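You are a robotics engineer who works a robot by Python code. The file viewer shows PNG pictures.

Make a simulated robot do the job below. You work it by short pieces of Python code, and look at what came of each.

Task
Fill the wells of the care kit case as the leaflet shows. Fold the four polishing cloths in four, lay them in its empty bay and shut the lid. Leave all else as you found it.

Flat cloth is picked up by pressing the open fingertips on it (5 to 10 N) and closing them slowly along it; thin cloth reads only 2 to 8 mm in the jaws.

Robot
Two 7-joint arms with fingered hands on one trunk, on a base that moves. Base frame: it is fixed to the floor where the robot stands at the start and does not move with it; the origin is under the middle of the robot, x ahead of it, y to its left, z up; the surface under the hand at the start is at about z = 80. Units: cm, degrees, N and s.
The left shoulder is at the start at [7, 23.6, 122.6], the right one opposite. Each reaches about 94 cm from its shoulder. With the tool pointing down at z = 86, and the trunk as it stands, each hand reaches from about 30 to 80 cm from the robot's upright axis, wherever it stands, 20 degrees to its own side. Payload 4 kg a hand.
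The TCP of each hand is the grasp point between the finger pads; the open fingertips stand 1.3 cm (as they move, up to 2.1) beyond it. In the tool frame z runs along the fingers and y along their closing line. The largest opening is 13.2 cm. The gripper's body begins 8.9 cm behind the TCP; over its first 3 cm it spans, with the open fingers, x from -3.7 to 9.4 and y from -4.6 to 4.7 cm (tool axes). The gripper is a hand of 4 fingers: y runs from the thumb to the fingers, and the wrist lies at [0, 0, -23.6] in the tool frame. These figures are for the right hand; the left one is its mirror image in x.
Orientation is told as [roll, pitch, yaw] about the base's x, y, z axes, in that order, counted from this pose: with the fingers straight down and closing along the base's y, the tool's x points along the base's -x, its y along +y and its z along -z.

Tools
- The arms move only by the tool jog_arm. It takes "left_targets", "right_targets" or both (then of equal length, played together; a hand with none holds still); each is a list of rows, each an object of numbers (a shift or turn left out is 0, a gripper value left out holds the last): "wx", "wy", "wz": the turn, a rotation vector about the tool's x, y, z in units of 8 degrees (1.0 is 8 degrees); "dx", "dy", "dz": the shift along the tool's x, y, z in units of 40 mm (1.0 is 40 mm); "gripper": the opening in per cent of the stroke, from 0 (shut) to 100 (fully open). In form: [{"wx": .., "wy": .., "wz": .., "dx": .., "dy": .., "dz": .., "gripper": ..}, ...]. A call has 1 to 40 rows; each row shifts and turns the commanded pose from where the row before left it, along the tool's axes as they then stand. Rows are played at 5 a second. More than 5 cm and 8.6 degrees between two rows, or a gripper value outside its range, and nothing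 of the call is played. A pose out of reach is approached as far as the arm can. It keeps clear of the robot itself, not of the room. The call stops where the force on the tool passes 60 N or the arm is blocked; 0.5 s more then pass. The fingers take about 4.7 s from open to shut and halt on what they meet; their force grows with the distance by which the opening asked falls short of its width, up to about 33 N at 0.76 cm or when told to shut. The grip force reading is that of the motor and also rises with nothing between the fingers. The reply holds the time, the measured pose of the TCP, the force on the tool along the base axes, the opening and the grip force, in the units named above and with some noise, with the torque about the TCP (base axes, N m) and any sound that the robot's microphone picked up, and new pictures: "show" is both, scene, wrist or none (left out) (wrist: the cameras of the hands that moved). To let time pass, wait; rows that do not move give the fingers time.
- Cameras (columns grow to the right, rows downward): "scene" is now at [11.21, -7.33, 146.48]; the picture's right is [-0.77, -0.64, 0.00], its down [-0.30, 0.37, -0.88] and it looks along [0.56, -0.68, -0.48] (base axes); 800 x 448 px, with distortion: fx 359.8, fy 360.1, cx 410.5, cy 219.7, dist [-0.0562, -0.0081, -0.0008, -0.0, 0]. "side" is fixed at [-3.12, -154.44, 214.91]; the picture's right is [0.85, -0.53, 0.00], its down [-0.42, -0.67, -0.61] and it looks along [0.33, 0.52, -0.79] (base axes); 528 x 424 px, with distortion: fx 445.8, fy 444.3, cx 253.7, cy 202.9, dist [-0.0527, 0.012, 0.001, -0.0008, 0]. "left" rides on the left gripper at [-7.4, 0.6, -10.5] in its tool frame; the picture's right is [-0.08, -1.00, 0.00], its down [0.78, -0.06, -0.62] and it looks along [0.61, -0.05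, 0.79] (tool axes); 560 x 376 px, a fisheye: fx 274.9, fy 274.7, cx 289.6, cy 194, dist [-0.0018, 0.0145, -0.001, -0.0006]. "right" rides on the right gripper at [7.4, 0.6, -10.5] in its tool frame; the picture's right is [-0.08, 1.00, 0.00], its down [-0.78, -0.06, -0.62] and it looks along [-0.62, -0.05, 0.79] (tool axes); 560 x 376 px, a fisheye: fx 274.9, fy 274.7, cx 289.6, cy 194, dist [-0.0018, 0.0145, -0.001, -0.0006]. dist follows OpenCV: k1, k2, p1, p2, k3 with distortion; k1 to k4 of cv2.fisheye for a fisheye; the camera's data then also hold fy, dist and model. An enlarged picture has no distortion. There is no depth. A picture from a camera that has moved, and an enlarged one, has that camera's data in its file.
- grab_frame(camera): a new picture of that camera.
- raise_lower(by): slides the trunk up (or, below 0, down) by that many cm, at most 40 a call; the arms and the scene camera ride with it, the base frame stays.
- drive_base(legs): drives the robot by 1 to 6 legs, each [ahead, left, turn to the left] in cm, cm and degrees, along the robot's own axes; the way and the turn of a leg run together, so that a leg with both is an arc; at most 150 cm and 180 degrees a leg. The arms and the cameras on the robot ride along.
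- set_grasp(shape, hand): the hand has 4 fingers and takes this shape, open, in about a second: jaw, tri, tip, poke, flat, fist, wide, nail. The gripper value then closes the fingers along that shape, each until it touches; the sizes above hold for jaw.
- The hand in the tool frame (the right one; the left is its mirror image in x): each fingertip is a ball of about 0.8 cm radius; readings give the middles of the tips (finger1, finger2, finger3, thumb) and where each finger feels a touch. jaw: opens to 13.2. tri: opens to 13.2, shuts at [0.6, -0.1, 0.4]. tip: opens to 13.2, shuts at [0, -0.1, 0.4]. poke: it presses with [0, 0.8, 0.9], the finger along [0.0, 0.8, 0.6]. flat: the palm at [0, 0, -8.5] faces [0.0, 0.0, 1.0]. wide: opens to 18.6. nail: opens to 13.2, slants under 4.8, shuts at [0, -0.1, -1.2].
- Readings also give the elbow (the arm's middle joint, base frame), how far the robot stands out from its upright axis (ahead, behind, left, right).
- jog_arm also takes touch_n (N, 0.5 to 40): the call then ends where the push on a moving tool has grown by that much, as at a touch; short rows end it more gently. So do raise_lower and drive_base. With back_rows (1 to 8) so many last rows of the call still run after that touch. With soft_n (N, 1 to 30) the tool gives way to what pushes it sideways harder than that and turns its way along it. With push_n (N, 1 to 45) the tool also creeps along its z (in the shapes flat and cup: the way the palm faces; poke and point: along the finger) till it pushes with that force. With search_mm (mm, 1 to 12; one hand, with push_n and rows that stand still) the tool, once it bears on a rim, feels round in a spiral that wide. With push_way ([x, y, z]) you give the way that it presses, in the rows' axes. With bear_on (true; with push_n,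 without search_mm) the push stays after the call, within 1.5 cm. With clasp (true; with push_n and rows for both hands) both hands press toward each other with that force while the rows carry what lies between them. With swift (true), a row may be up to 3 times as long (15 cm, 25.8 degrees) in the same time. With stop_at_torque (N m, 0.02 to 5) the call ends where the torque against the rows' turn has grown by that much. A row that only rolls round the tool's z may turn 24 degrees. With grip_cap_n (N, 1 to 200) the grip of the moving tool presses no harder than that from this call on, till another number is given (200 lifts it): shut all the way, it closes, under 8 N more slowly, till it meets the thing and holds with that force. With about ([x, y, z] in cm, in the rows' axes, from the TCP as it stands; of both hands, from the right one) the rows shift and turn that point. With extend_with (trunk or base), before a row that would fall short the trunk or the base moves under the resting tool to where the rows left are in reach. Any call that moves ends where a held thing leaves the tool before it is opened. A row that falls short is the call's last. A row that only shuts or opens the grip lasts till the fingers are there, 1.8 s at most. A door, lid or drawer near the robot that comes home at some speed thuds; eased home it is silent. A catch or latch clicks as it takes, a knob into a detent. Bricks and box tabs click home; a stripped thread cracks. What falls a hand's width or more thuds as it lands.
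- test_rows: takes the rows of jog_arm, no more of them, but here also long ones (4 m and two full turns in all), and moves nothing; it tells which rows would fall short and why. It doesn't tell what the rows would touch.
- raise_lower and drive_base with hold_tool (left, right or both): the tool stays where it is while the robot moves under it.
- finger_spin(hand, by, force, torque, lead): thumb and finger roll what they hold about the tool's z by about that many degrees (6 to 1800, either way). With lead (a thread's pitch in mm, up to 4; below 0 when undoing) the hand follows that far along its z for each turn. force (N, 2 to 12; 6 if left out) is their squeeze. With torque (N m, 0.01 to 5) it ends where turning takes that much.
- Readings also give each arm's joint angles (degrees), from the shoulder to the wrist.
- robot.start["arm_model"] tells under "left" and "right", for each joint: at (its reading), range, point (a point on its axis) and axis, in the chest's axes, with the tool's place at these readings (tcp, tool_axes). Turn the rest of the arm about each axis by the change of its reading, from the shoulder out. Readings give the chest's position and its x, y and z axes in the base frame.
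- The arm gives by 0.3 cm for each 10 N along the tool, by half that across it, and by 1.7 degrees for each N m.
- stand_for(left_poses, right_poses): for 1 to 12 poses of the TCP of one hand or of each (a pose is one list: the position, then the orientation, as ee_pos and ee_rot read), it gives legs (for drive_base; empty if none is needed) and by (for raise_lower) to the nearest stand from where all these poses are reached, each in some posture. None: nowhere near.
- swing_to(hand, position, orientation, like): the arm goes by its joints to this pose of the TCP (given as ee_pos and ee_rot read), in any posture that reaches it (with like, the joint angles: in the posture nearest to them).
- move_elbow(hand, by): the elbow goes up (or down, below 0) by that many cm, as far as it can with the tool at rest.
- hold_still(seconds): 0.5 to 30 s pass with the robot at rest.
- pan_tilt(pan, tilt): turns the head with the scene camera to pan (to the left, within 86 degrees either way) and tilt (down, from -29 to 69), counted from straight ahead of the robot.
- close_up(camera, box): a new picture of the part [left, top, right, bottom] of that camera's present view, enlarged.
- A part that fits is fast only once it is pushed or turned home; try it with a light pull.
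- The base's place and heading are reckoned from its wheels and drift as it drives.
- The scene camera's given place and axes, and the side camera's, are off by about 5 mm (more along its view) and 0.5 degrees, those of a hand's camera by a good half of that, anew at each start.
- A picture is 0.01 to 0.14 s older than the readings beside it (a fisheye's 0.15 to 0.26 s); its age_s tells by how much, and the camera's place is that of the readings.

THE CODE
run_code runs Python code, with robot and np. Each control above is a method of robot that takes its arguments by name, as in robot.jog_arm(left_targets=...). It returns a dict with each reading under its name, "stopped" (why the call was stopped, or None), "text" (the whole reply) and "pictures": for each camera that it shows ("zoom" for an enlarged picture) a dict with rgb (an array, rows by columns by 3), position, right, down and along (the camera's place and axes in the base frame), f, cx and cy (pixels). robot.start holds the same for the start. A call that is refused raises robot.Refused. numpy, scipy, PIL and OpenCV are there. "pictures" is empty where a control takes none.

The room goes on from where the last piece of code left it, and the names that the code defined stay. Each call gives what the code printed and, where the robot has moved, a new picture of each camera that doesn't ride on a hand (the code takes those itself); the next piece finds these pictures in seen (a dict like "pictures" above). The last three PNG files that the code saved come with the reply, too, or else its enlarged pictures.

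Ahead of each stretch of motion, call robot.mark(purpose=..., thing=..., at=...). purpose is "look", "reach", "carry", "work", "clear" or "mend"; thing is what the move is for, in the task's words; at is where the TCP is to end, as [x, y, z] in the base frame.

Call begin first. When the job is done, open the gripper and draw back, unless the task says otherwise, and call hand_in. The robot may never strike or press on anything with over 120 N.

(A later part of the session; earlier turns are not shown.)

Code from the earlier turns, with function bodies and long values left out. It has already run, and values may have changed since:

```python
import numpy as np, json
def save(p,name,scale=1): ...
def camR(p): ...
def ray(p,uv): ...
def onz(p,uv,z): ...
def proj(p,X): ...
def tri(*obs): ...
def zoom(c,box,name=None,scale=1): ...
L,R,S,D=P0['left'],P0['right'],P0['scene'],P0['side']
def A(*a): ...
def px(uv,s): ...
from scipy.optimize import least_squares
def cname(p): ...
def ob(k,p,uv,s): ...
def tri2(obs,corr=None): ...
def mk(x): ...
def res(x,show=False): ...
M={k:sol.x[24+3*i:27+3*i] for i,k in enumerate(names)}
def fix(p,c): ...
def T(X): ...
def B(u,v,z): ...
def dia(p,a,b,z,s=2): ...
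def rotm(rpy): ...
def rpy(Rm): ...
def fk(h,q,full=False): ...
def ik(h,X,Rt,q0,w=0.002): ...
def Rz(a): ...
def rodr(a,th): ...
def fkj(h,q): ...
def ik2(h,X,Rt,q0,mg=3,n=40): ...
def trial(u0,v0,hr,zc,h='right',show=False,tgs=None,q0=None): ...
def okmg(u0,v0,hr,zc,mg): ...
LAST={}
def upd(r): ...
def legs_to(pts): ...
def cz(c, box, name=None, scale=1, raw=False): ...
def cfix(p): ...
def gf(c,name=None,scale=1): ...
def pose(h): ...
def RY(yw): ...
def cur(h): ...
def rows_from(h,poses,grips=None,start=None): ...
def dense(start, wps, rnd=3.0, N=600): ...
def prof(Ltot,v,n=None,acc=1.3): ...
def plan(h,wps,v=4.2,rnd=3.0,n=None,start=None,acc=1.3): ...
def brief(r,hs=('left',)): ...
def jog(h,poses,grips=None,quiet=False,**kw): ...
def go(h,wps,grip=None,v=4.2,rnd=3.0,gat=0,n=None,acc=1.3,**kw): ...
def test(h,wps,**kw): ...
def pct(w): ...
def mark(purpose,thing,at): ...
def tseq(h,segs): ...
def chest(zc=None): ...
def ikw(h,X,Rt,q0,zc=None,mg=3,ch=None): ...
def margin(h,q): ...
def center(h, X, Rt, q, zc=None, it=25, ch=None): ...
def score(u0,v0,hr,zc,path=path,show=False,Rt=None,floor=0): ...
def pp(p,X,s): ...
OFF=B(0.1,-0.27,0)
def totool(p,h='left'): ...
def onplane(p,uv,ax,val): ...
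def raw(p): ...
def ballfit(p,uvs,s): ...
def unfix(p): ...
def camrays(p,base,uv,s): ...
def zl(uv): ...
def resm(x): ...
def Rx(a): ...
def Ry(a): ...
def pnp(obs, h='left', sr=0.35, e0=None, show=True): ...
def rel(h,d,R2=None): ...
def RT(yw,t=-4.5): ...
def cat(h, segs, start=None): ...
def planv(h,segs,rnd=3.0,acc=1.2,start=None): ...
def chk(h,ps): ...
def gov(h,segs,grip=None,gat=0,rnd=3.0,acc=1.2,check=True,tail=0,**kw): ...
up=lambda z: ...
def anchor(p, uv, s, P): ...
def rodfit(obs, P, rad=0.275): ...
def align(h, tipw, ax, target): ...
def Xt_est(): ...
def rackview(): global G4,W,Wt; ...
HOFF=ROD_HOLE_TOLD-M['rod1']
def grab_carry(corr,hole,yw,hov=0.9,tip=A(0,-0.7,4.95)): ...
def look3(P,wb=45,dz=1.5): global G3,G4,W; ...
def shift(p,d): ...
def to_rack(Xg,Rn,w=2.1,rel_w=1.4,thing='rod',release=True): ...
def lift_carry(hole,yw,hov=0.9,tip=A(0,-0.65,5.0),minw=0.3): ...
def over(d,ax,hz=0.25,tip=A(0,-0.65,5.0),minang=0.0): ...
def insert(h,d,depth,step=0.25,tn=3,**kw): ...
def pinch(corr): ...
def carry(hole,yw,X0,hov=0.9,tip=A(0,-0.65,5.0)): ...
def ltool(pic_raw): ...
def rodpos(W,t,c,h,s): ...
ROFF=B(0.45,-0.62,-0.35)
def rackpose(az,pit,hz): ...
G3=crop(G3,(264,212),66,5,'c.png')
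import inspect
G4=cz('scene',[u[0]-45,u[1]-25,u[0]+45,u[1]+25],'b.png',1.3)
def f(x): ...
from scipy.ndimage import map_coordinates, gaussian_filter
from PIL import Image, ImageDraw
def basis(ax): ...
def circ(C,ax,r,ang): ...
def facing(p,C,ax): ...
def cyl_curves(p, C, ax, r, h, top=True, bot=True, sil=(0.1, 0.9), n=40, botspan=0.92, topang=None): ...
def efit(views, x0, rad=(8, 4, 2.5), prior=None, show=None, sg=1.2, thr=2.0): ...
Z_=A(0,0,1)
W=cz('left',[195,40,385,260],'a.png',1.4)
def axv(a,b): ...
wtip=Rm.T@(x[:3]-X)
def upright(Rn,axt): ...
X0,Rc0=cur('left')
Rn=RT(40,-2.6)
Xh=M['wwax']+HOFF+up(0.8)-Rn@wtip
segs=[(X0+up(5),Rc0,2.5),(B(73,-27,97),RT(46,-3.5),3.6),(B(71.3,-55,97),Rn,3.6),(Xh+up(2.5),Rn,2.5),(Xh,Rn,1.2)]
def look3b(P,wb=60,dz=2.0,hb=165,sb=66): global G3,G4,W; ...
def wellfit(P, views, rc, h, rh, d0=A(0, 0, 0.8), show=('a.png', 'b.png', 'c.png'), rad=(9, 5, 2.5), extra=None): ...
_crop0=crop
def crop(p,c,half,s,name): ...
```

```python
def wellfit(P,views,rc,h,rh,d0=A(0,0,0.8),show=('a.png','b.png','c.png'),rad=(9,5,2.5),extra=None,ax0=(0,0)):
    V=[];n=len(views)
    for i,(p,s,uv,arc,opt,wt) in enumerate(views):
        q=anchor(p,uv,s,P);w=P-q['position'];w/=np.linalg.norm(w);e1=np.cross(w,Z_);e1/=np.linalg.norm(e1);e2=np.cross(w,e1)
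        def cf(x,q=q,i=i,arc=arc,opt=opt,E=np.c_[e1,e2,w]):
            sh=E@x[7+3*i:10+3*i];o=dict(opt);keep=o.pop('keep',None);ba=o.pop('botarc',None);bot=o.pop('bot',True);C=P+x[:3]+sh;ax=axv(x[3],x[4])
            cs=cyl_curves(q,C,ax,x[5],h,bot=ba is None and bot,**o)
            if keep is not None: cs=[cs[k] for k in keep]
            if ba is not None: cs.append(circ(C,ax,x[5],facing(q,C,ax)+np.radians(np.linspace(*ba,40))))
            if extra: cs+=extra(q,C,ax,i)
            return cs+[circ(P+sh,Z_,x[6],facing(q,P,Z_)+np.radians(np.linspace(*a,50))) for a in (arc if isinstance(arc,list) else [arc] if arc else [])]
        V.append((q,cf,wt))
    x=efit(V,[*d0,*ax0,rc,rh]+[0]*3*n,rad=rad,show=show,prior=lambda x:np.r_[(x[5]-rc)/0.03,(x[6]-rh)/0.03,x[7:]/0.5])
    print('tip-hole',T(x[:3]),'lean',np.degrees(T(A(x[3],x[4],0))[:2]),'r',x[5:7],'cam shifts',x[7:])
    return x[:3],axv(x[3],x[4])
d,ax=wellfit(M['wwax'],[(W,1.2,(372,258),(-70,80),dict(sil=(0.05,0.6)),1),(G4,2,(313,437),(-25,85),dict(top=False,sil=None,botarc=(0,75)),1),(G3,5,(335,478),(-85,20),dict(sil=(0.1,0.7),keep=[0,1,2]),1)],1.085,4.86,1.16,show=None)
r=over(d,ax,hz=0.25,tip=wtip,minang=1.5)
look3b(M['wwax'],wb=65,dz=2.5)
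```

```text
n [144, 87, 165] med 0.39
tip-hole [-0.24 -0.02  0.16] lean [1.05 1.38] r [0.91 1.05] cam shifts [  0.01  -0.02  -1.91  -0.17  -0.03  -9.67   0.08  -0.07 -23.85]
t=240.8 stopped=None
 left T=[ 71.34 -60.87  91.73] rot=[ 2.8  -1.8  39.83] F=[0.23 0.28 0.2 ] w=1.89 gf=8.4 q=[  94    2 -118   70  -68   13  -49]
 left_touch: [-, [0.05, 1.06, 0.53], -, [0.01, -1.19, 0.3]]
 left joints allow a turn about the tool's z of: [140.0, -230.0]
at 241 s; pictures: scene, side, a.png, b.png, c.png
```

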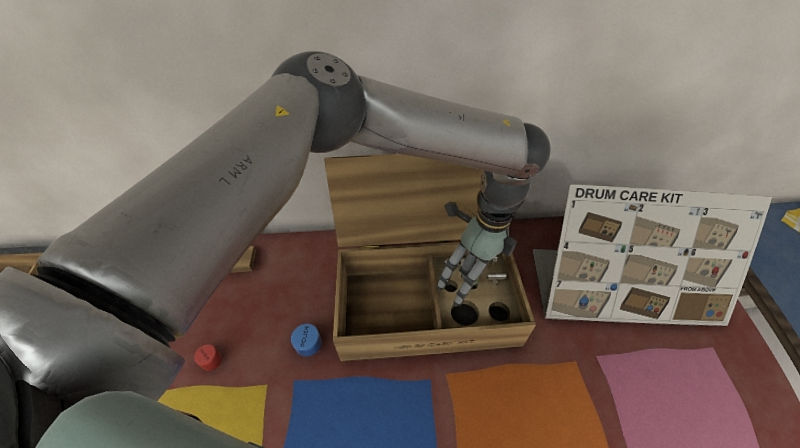

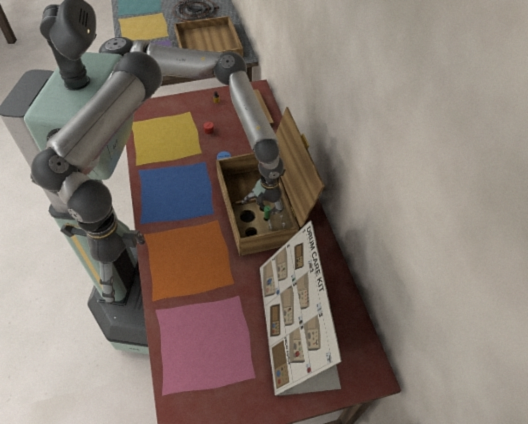

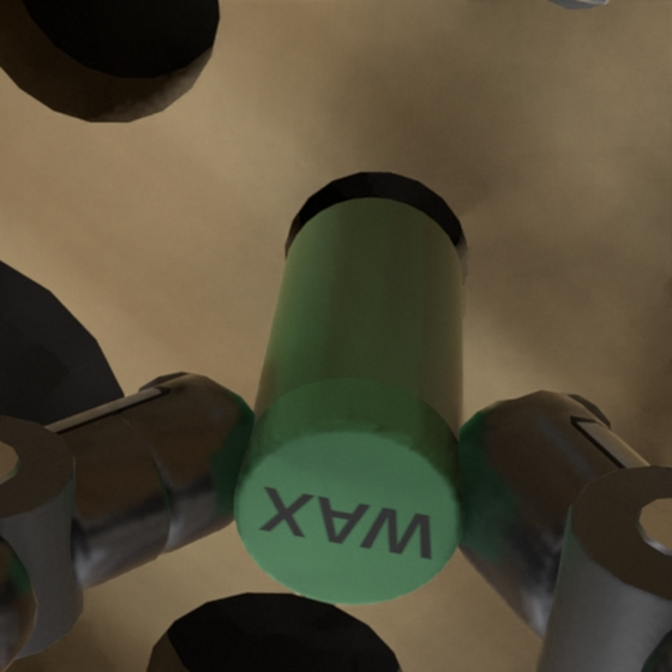

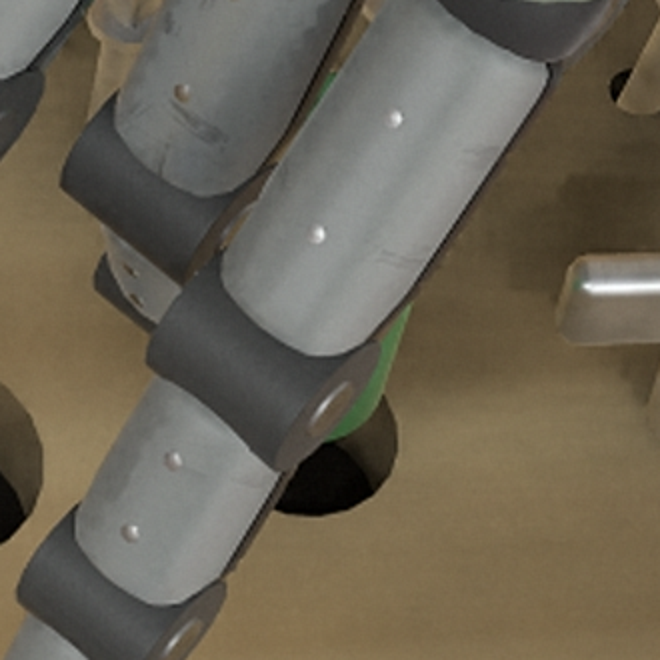

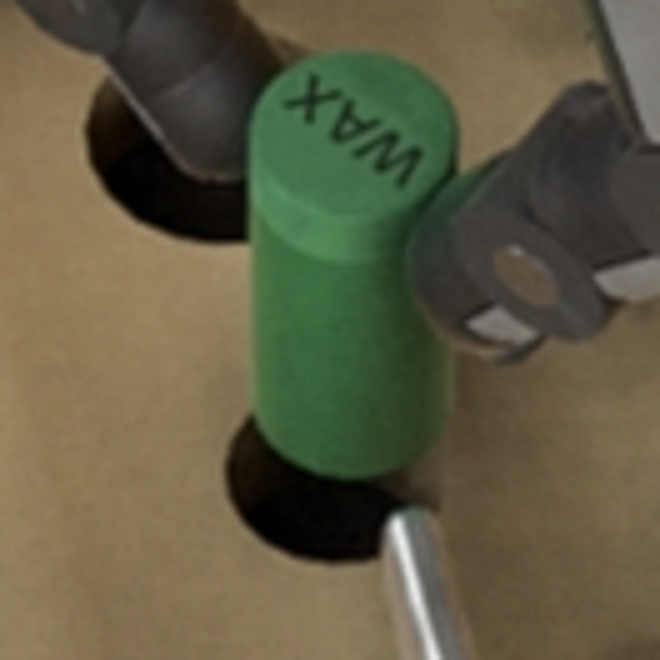

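```python
src=inspect.getsource(efit).replace("return np.concatenate(r+([prior(x)] if prior else []))","r=np.concatenate(r);r=np.sign(r)*0.7*np.sqrt(np.log1p((r/0.7)**2))*0.4\n            return np.concatenate([r]+([prior(x)] if prior else []))").replace("least_squares(f,x,loss='cauchy',f_scale=0.7,x_scale='jac')","least_squares(f,x,x_scale='jac',max_nfev=60)")
efit_src=src;exec(src)
d,ax=wellfit(M['wwax'],[(W,1.2,(377,260),(-75,80),dict(sil=(0.05,0.6)),1),(G4,2,(313,437),(-20,85),dict(top=False,sil=None,botarc=(15,75)),1),(G3,5,(335,478),(-85,20),dict(sil=(0.1,0.7),keep=[0,1,2]),1)],1.085,4.86,1.17,d0=B(0.2,0.15,1.05))
```

```text
n [177, 76, 183] med 0.11
tip-hole [0.19 0.18 1.14] lean [-1.13 -0.71] r [1.08 1.19] cam shifts [ 0.01  0.01  0.17 -0.19 -0.04 -0.1   0.02 -0.04  0.22]
at 241 s; pictures: a.png, b.png, c.png
```

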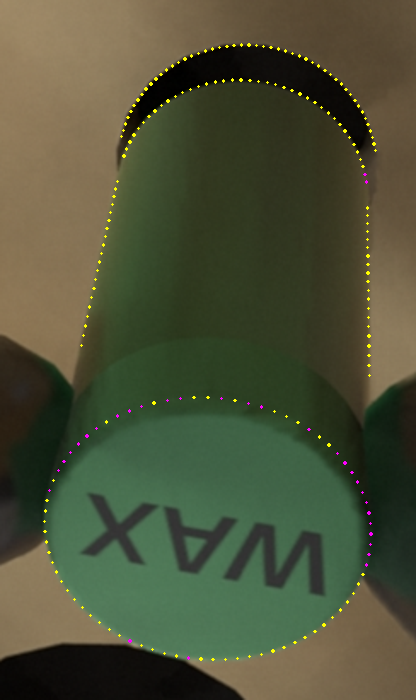

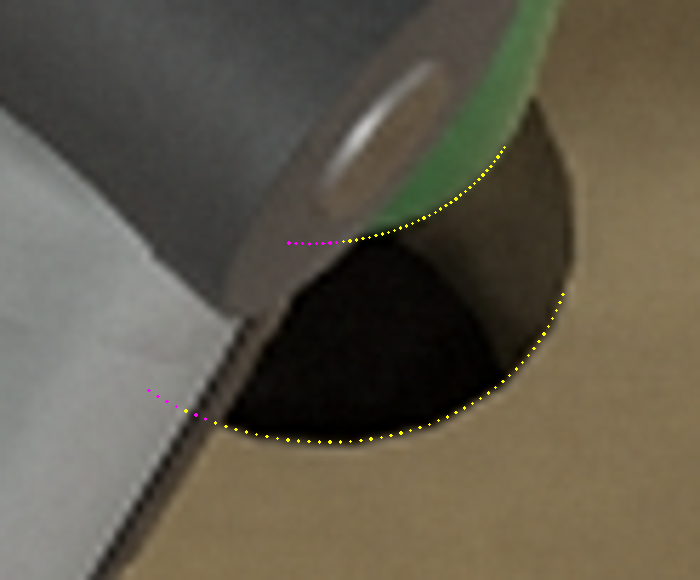

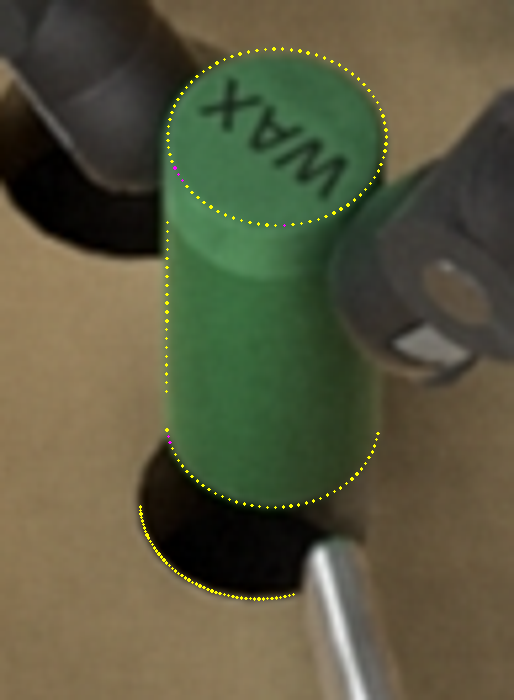

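```python
r=over(d,ax,hz=0.25,tip=wtip)
look3b(M['wwax'],wb=65,dz=2.5)
d,ax=wellfit(M['wwax'],[(W,1.2,(372,270),(-60,70),dict(sil=(0.05,0.6)),1),(G4,2,(313,437),(-20,75),dict(top=False,sil=None,botarc=(0,75)),1),(G3,5,(335,478),(-85,20),dict(sil=(0.1,0.7),keep=[0,1,2]),1)],1.085,4.86,1.18,d0=B(0,0,0.25),rad=(5,3,2))
```

```text
t=242.3 stopped=None
 left T=[ 71.17 -60.96  90.86] rot=[ 3.3  -0.3  39.83] F=[-0.16  0.16  0.1 ] w=1.89 gf=8.1 q=[  93    2 -118   69  -67   14  -50]
 left_touch: [-, [0.01, 1.03, 0.51], -, [0.04, -1.23, 0.33]]
 left joints allow a turn about the tool's z of: [140.0, -230.0]
n [103, 87, 165] med 0.13
tip-hole [-0.13 -0.07  0.06] lean [1.65 1.36] r [1.09 1.19] cam shifts [ 0.    0.03 -0.25 -0.24 -0.05  0.   -0.03 -0.07 -0.13]
at 242 s; pictures: scene, side, a.png, b.png, c.png
```

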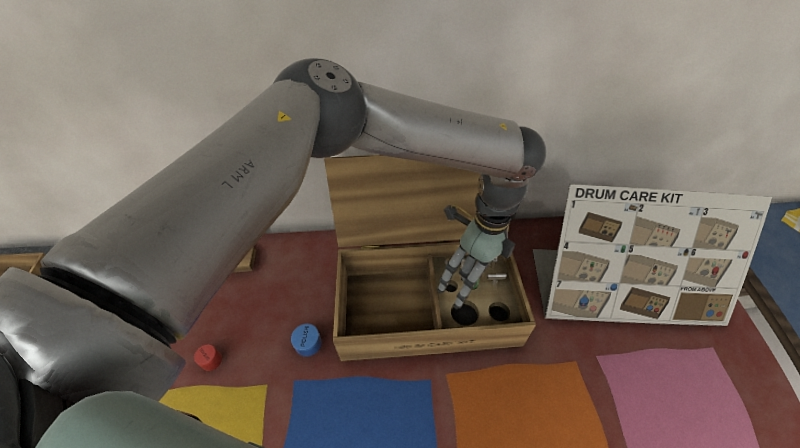

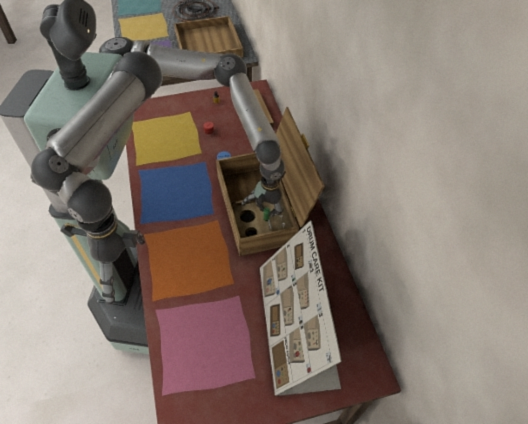

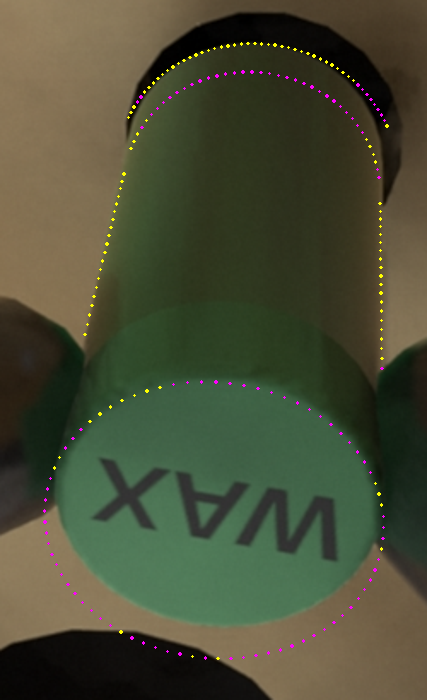

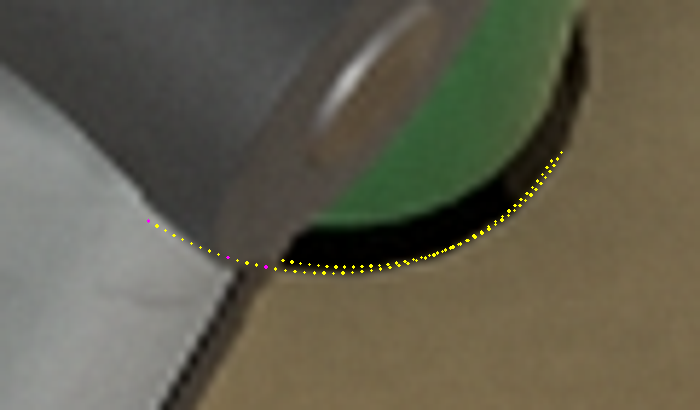

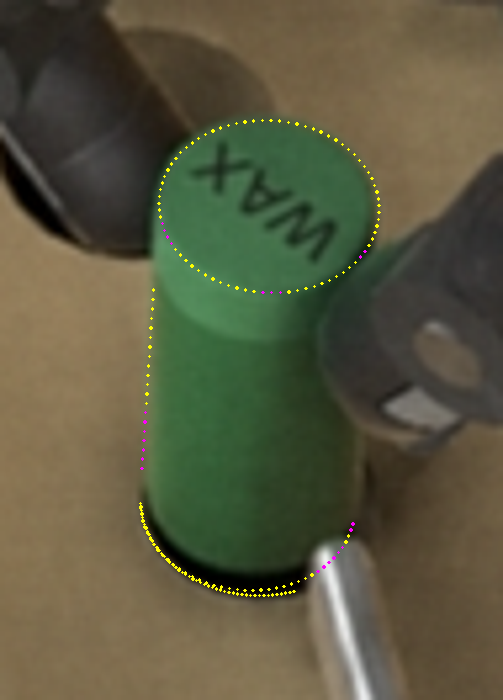

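```python
def efit(views,x0,rad=(8,4,2.5),prior=None,show=None,sg=1.0,thr=1.5):
    # curves: arrays, or (array, centre, polarity): +1 brighter outside, -1 darker outside
    x=np.array(x0,float);ims=[np.stack([gaussian_filter(np.sqrt(v[0]['rgb'][...,k].astype(float)+4)*16,sg) for k in range(3)],-1) for v in views]
    pts=lambda p,cs:proj(p,np.vstack([c[0] if isinstance(c,tuple) else c for c in cs]))
    for R_ in rad:
        obs=[]
        for (p,cf,wt),im in zip(views,ims):
            U=[];N=[];PL=[]
            for c in cf(x):
                u=pts(p,[c]);t=np.gradient(u,axis=0);t/=np.linalg.norm(t,axis=1)[:,None]+1e-9;nn=np.c_[-t[:,1],t[:,0]];U.append(u);N.append(nn)
                PL.append(np.sign(((u-proj(p,c[1]))*nn).sum(1))*c[2] if isinstance(c,tuple) else np.zeros(len(u)))
            U=np.vstack(U);N=np.vstack(N);PL=np.concatenate(PL);s=np.arange(-R_-1,R_+1.01,0.25);Q=U[:,None]+s[None,:,None]*N[:,None]
            V=np.stack([map_coordinates(im[...,k],[Q[...,1],Q[...,0]],order=1,mode='nearest') for k in range(3)],-1);DV=(V[:,8:]-V[:,:-8])/2
            G=np.where(PL[:,None]==0,np.linalg.norm(DV,axis=2),DV.sum(2)/1.73*PL[:,None]);sm=s[4:-4];j=G.argmax(1);g=G.max(1);ok=(g>thr)&(j>0)&(j<len(sm)-1)&(U[:,0]>3)&(U[:,1]>3)&(U[:,0]<im.shape[1]-3)&(U[:,1]<im.shape[0]-3)
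            obs.append((U+sm[j][:,None]*N,N,ok))
        fs=max(0.7,R_/4)
        def f(x):
            r=np.concatenate([((pts(p,cf(x))-E)*N).sum(1)[ok]*wt for (p,cf,wt),(E,N,ok) in zip(views,obs)]);r=np.sign(r)*fs*np.sqrt(np.log1p((r/fs)**2))*0.4
            return np.concatenate([r]+([prior(x)] if prior else []))
        s_=least_squares(f,x,x_scale='jac',max_nfev=40);x=s_.x
    print('n',[(int(o[2].sum()),len(o[2])) for o in obs],'med',(np.median(np.abs(s_.fun))/0.4).round(2))
    if show:
        for (p,cf,wt),(E,N,ok),nm in zip(views,obs,show):
            if not nm: continue
            us=pts(p,cf(x));lo=np.maximum(us.min(0)-25,0).astype(int);hi=np.minimum(us.max(0)+25,p['rgb'].shape[1::-1]).astype(int);k=640/max(hi-lo)
            im=Image.fromarray(p['rgb']).crop((*lo,*hi)).resize((int((hi-lo)[0]*k),int((hi-lo)[1]*k)),Image.BICUBIC);dr=ImageDraw.Draw(im)
            for u,o in zip((us+0.5-lo)*k,ok): dr.ellipse([u[0]-1.2,u[1]-1.2,u[0]+1.2,u[1]+1.2],fill=(255,255,0) if o else (255,0,255))
            im.save(nm)
    return x
def wellfit(P,views,rc,h,rh,d0=A(0,0,0.8),show=('a.png','b.png','c.png'),rad=(9,5,2.5),extra=None,ax0=(0,0)):
    # views: (picture, scale, approx hole-centre pixel or None, hole arcs, dict(bot=arc, top=arc, sil=(lo,hi), sides=(-1,1)), weight)
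    V=[];n=len(views);L=lambda a:a if isinstance(a,list) else [a] if a else []
    for i,(p,s,uv,arc,opt,wt) in enumerate(views):
        q=anchor(p,uv,s,P);w=P-q['position'];w/=np.linalg.norm(w);e1=np.cross(w,Z_);e1/=np.linalg.norm(e1);e2=np.cross(w,e1)
        hc=lambda sh,r,q=q,arc=arc:[(circ(P+sh,Z_,r,facing(q,P,Z_)+np.radians(np.linspace(*a,40))),P+sh,1) for a in L(arc)]
        E=np.c_[e1,e2,w];y=efit([(q,lambda y:hc(E[:,:2]@y,rh),1)],[0,0],rad=(14,6,3),prior=lambda y:y/0.5);q=shift(q,-E[:,:2]@y)
        def cf(x,q=q,i=i,o=opt,E=E,hc=hc):
            sh=E@x[7+3*i:10+3*i];C=P+x[:3]+sh;ax=axv(x[3],x[4]);a0=facing(q,C,ax)
            cs=[(circ(C,ax,x[5],a0+np.radians(np.linspace(*a,40))),C,o.get('pol',-1)) for a in L(o.get('bot'))]
            cs+=[circ(C+ax*h,ax,x[5],a0+np.radians(np.linspace(*a,40))) for a in L(o.get('top'))]
            if o.get('sil'): ss=cyl_curves(q,C,ax,x[5],h,top=False,bot=False,sil=o['sil']);cs+=[ss[k] for k in o.get('sides',(0,1))]
            if extra: cs+=extra(q,C,ax,i)
            return cs+hc(sh,x[6])
        V.append((q,cf,wt))
    x=efit(V,[*d0,*ax0,rc,rh]+[0]*3*n,rad=rad,show=show,prior=lambda x:np.r_[(x[5]-rc)/0.02,(x[6]-rh)/0.02,x[7:]/0.3])
    print('tip-hole',T(x[:3]),'lean',np.degrees(T(A(x[3],x[4],0))[:2]),'r',x[5:7],'cam shifts',x[7:])
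    return x[:3],axv(x[3],x[4])
d,ax=wellfit(M['wwax'],[(W,1.2,(372,260),(-60,70),dict(bot=(-65,70),top=(100,260),sil=(0.05,0.6)),1),(G4,2,(313,437),(-10,75),dict(bot=(0,75)),1),(G3,5,(335,478),(-80,15),dict(bot=(-70,15),top=(90,300),sil=(0.1,0.7),sides=[0]),1)],1.085,4.86,1.18,d0=B(0,0,0.25),rad=(8,4,2.5))
```

```text
n [(40, 40)] med 0.24
n [(37, 40)] med 0.21
n [(40, 40)] med 0.23
n [(160, 160), (71, 80), (137, 140)] med 0.24
tip-hole [-0.07  0.03  0.25] lean [ 0.15 -0.15] r [1.07 1.19] cam shifts [ 0.    0.01  0.17 -0.01 -0.01 -0.01  0.04  0.01  0.05]
at 242 s; pictures: a.png, b.png, c.png
```

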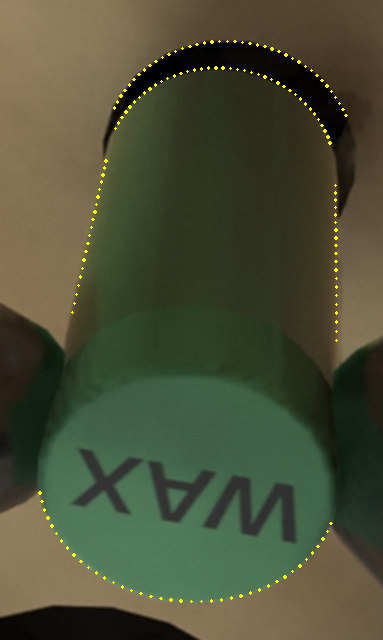

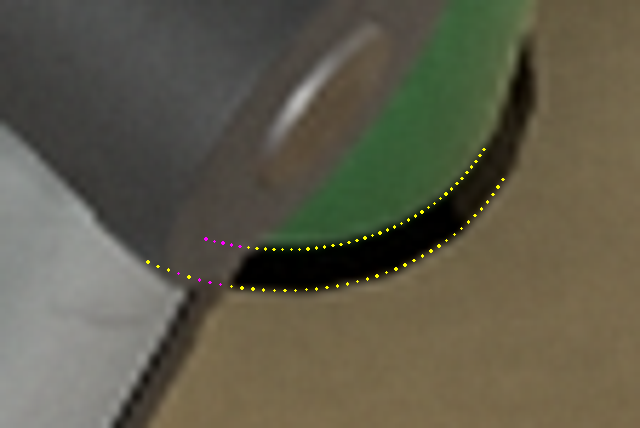

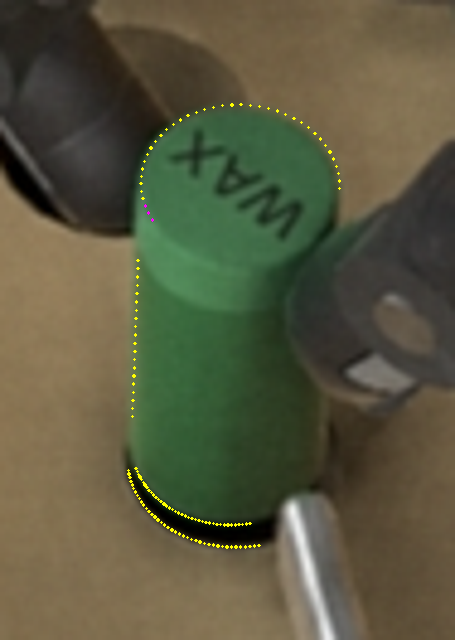

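```python
r=insert('left',d,2.0,tn=2.5)
look3b(M['wwax'],wb=65,dz=2.0)
```

```text
t=245.2 stopped=stopped in row 11 (left hand): the force on the tool changed by as much as was asked; the commanded pose now lies on the row's line, as far along as the tool got
 left T=[ 71.33 -60.89  88.88] rot=[ 3.3  -0.3  39.83] F=[0.07 0.13 0.2 ] w=1.89 gf=7.8 q=[  91    2 -119   67  -66   14  -51]
 left_touch: [-, [-0.08, 0.97, 0.51], -, [-0.05, -1.19, 0.35]]
 left joints allow a turn about the tool's z of: [140.0, -230.0]
 stopped in row 11 (left hand): the force on the tool changed by as much as was asked; the commanded pose now lies on the row's line, as far along as the tool got
depth reached 1.73
at 245 s; pictures: scene, side, a.png, b.png, c.png
```

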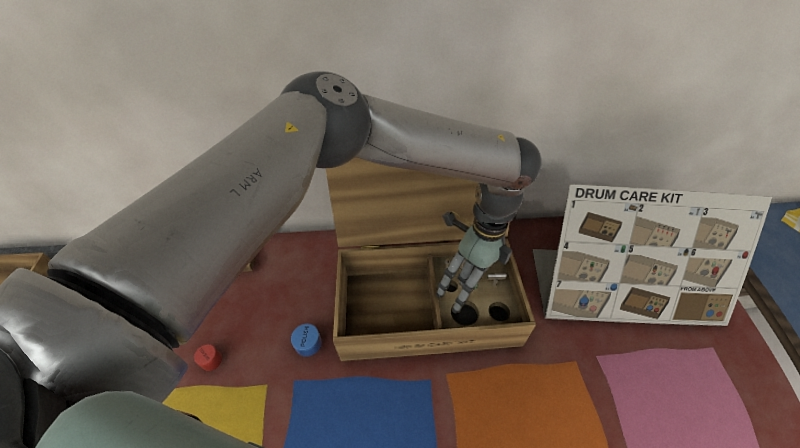

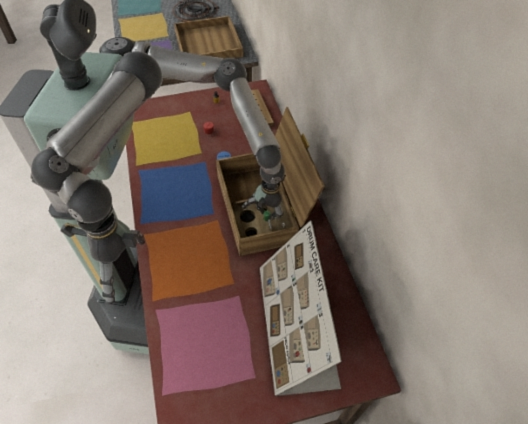

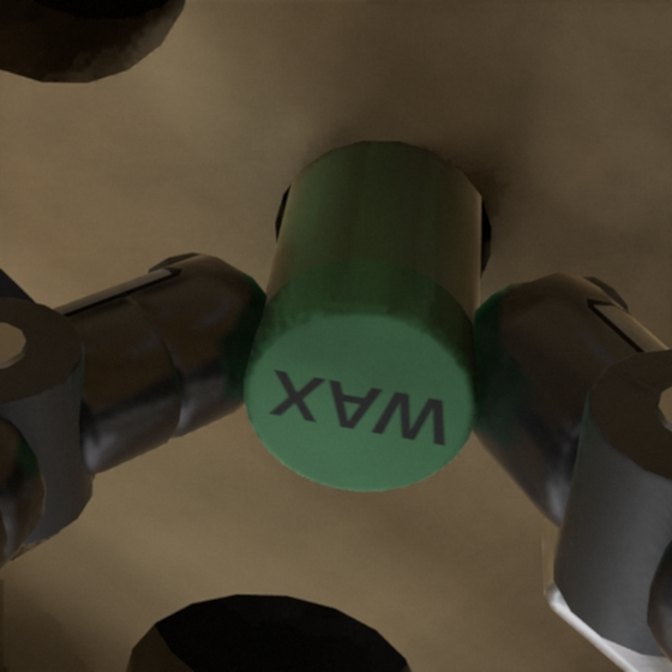

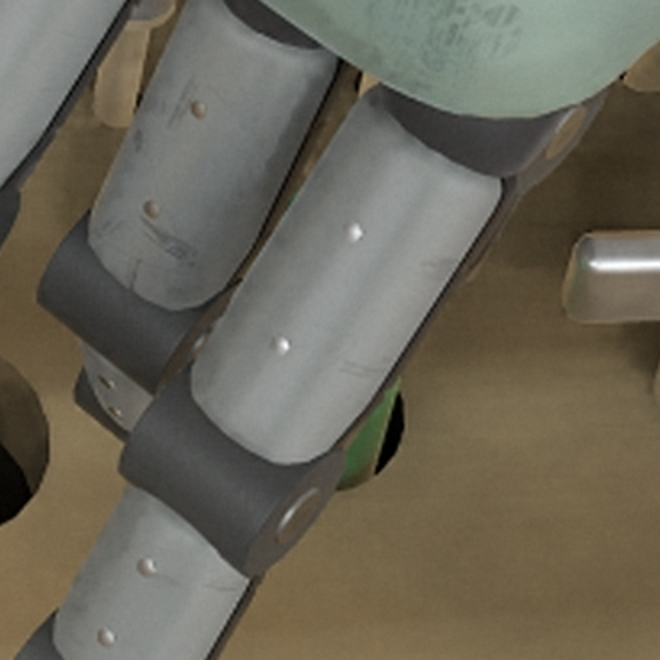

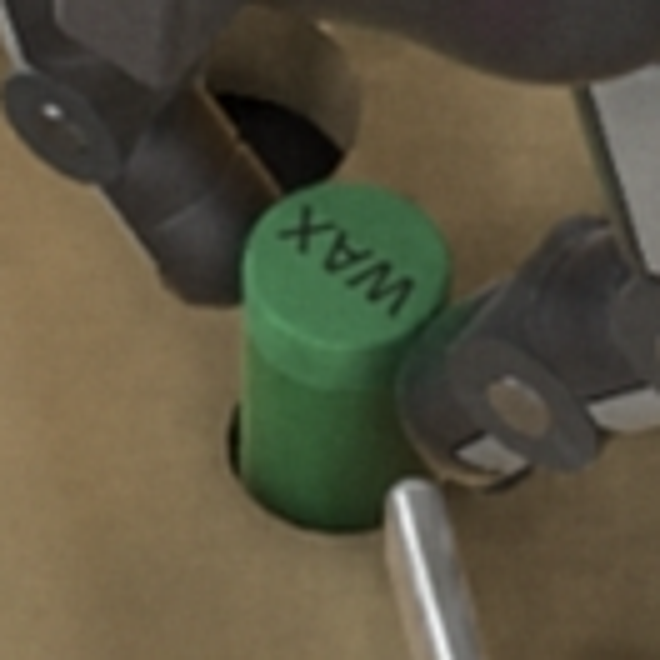

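```python
u=proj(fix(D,'side'),M['bottle']-up(2.4));SB=cz('side',[u[0]-40,u[1]-32,u[0]+40,u[1]+32],None);SB=crop(SB,(264,212),66,5,'b.png')
X0,R0_=cur('left')
for yw in (20,50,80,110):
    Rn=RT(yw);Xg=M['bottle']+ROFF-up(0.25)
    segs=[(X0+up(2.5),R0_,1.5),(B(71,-54,95),R0_,4.4),(B(70,-30,95),RT(40+(yw-40)*.4),4.4),(Xg+B(0,-4,6),Rn,4),(Xg+up(3),Rn,3),(Xg,Rn,1.5)]
    ps=planv('left',segs,[1,3,4,3,2],1.2);print(yw,len(ps),chk('left',ps))
    q=A(*LAST['left_joint angles'])
    for p in ps: q,e=ikw('left',p[0],p[1],q)
    print('  model',q.round(),round(e,2))
```

```text
20 25 True
  model [ 110.  100. -137.   81.  -65.   -3. -155.] 0.03
50 25 True
  model [ 110.   97. -139.   79.  -65.    0. -125.] 0.03
80 25 True
  model [ 107.   96. -137.   76.  -64.    5.  -96.] 0.03
110 25 True
  model [ 104.   95. -135.   75.  -63.    9.  -67.] 0.02
at 245 s; pictures: scene, side, b.png
```

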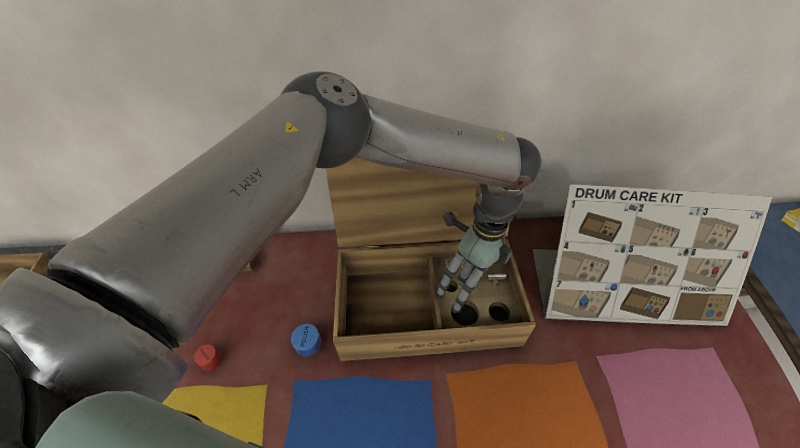

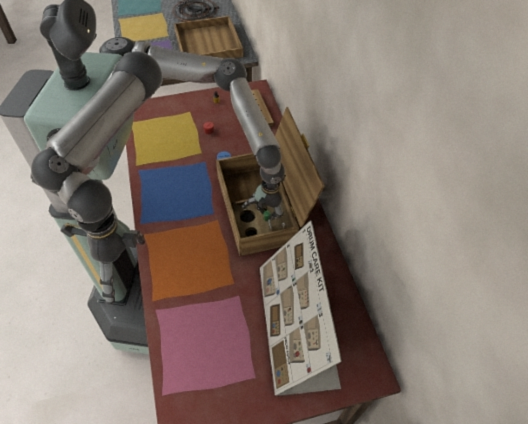

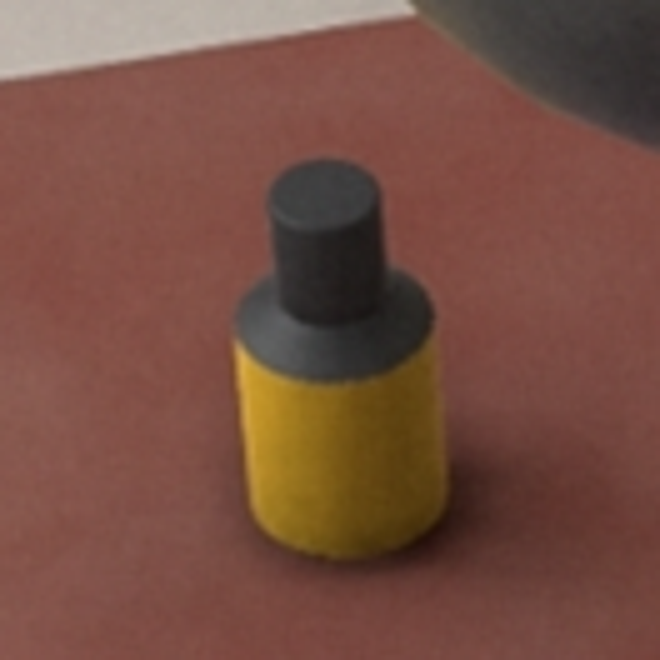

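```python
BOFF=B(0.45,-0.55,-0.3)
Rn=RT(55);Xg=M['bottle']+BOFF-up(0.75)-Rn@A(0,-0.1,0.41)
segs=[(X0+up(2.5),R0_,1.5),(B(71,-54,95),R0_,4.4),(B(70,-28,95),RT(46),4.4),(Xg+B(0,-4,6),Rn,4.4),(Xg+up(3),Rn,3),(Xg+up(0.9),Rn,1.5)]
assert chk('left',planv('left',segs,[1,3,4,3,1.5],1.2))
mark('clear','wax stick',X0+up(2.5))
jog('left',[(X0,R0_)],[pct(3.0)],quiet=True)
mark('reach','bottle',Xg)
r=gov('left',segs,rnd=[1,3,4,3,1.5],grip=pct(3.5),gat=4,tail=2,check=False)
W=cz('left',[195,40,385,260],'a.png',1.4);Wt=totool(W)
u=proj(fix(D,'side'),M['bottle']-up(1));SB=cz('side',[u[0]-40,u[1]-32,u[0]+40,u[1]+32],None);SB=crop(SB,(264,212),66,5,'b.png')
Z=cz('scene',[425,235,535,335],'c.png',1.2)
```

```text
t=252.7 stopped=None
 left T=[67.66 13.36 86.08] rot=[ 4.3   0.   55.23] F=[0.16 0.16 0.7 ] w=3.46 gf=0.2 q=[  90   97 -121   80  -63    3 -118]
 left joints allow a turn about the tool's z of: [50.0, -290.0]
at 253 s; pictures: scene, side, a.png, b.png, c.png
```

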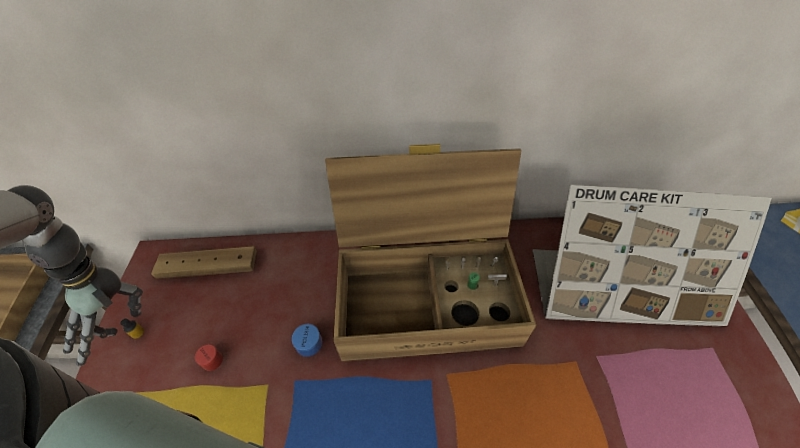

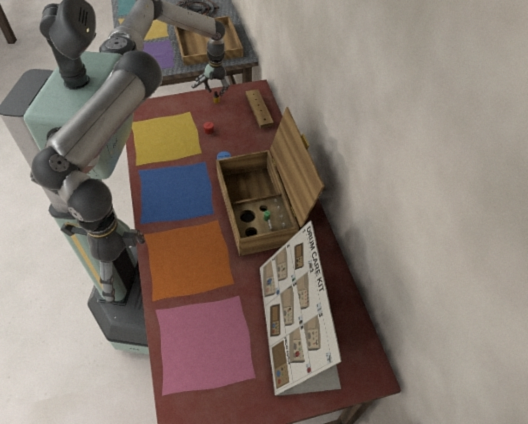

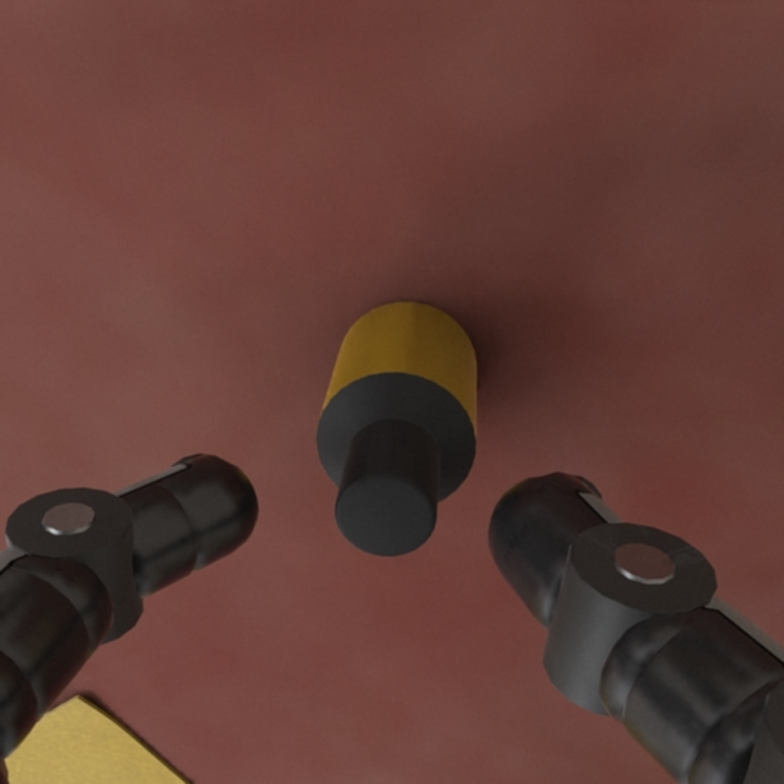

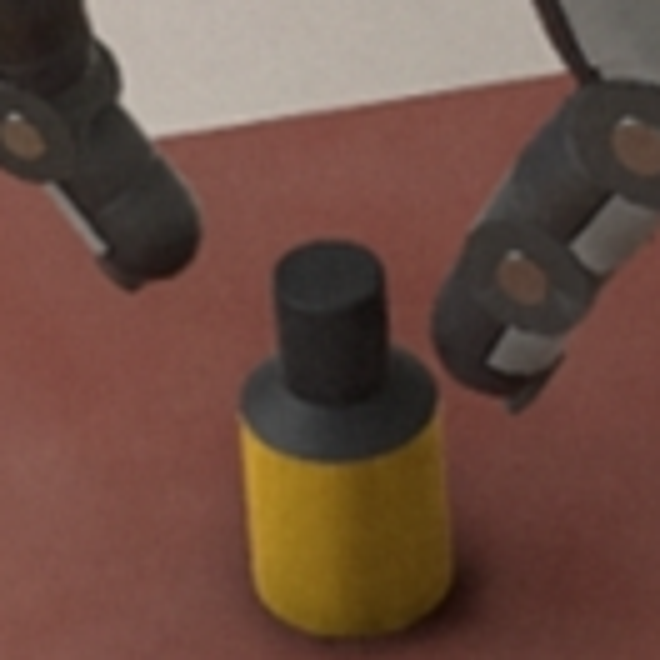

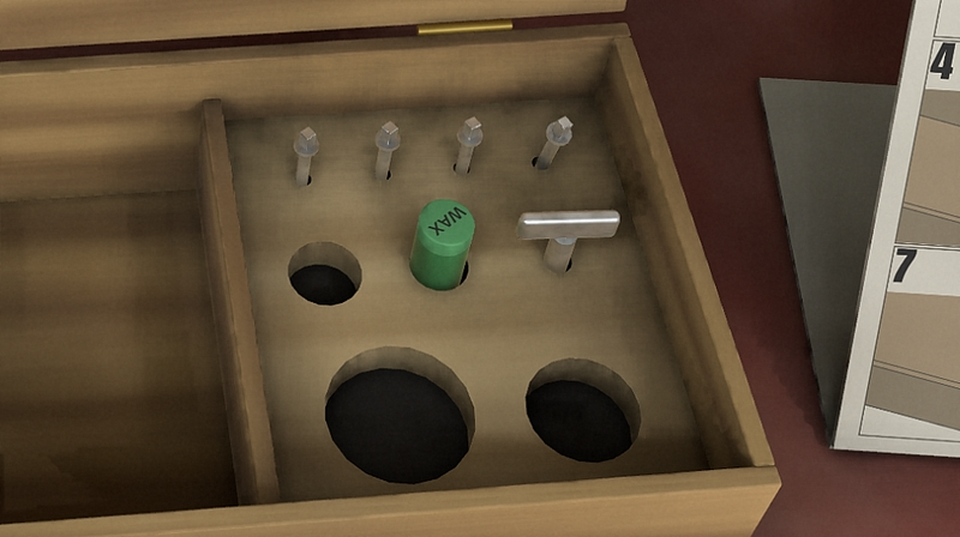

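```python
def arcs(p,C,ax,r,a,n=40): return circ(C,ax,r,facing(p,C,ax)+np.radians(np.linspace(*a,n)))
def bot_curves(p,C,ax,s,toparc=(90,270),sharc=(-85,85),botarc=(-75,75)):
    return [arcs(p,C,ax,s[0],botarc),arcs(p,C+ax*s[1],ax,s[0],sharc),arcs(p,C+ax*s[3],ax,s[2],toparc)]+cyl_curves(p,C,ax,s[0],s[1],top=False,bot=False)
C0=onz(W,px((387,513),1.4),85.57)-up(5.21);Cs=onz(SB,px((330,274),5),85.87)-up(5.21)
x=efit([(W,lambda x:bot_curves(W,x[:3],Z_,x[5:]),1),(SB,lambda x:bot_curves(SB,A(x[3],x[4],80.66),Z_,x[5:]),1)],[*C0,*Cs[:2],1.4,3.15,0.74,5.21],rad=(10,5,2.5),prior=lambda x:A((x[2]-80.4)/0.3),show=['a.png','b.png'])
X,Rm=pose('left');SBT=x[5:];print(SBT,T(x[:3]),Rm.T@(x[:3]+up(SBT[3])-X))
```

```text
n [(157, 160), (157, 160)] med 0.24
[1.39 3.07 0.77 5.17] [67.92 13.35 80.47] [-0.14 -0.25  0.42]
at 253 s; pictures: a.png, b.png
```

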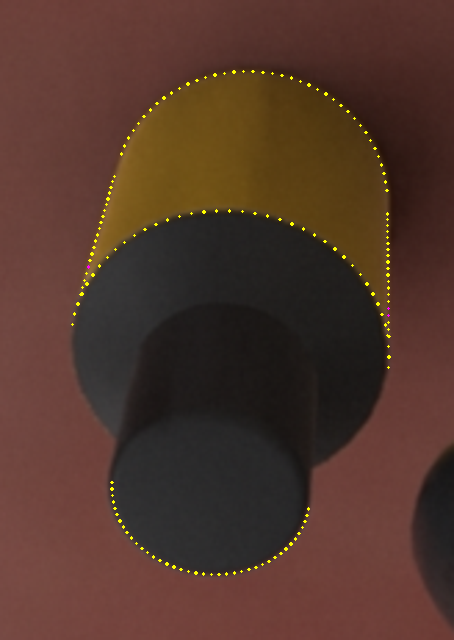

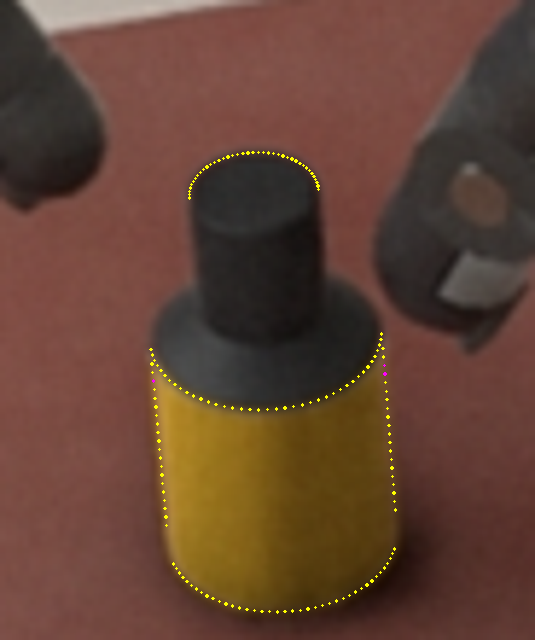

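```python
p1=rel('left',(-0.13,-0.18,0.85))
r=jog('left',[p1,p1,p1,p1],[None,None,0,0],grip_cap_n=8)
W=cz('left',[195,40,385,260],'a.png',1.4)
X,Rm=pose('left')
x=efit([(W,lambda x:bot_curves(W,x[:3],axv(x[3],x[4]),SBT,toparc=(125,235),sharc=(-60,60)),1)],[*x[:3],0,0],rad=(10,5,2.5),prior=lambda y:A((y[2]-80.47)/0.1),show=['b.png'])
btip=Rm.T@(x[:3]-X);bax=Rm.T@axv(x[3],x[4]);print(T(x[:3]),np.degrees(T(A(x[3],x[4],0))),btip,np.degrees(bax),LAST['left_fingertips'])
```

```text
t=255.2 stopped=None
 left T=[67.84 13.46 85.21] rot=[ 4.3   0.   55.23] F=[0.  0.  0.3] w=1.12 gf=8.1 q=[  89   95 -122   79  -61    4 -117]
 left_touch: [-, [0.0, 0.71, 0.51], -, [-0.02, -0.9, 0.45]]
 left joints allow a turn about the tool's z of: [50.0, -290.0]
n [(157, 160)] med 0.21
[68.02 13.45 80.48] [-0.01  0.03  0.  ] [-0.1  -0.51  4.7 ] [ -0.01   4.32 -57.13] [[-2.32, 9.1, -0.33], [0.03, 1.22, 0.56], [2.34, 8.91, -0.23], [0.02, -1.58, 0.19]]
at 255 s; pictures: scene, side, a.png, b.png
```

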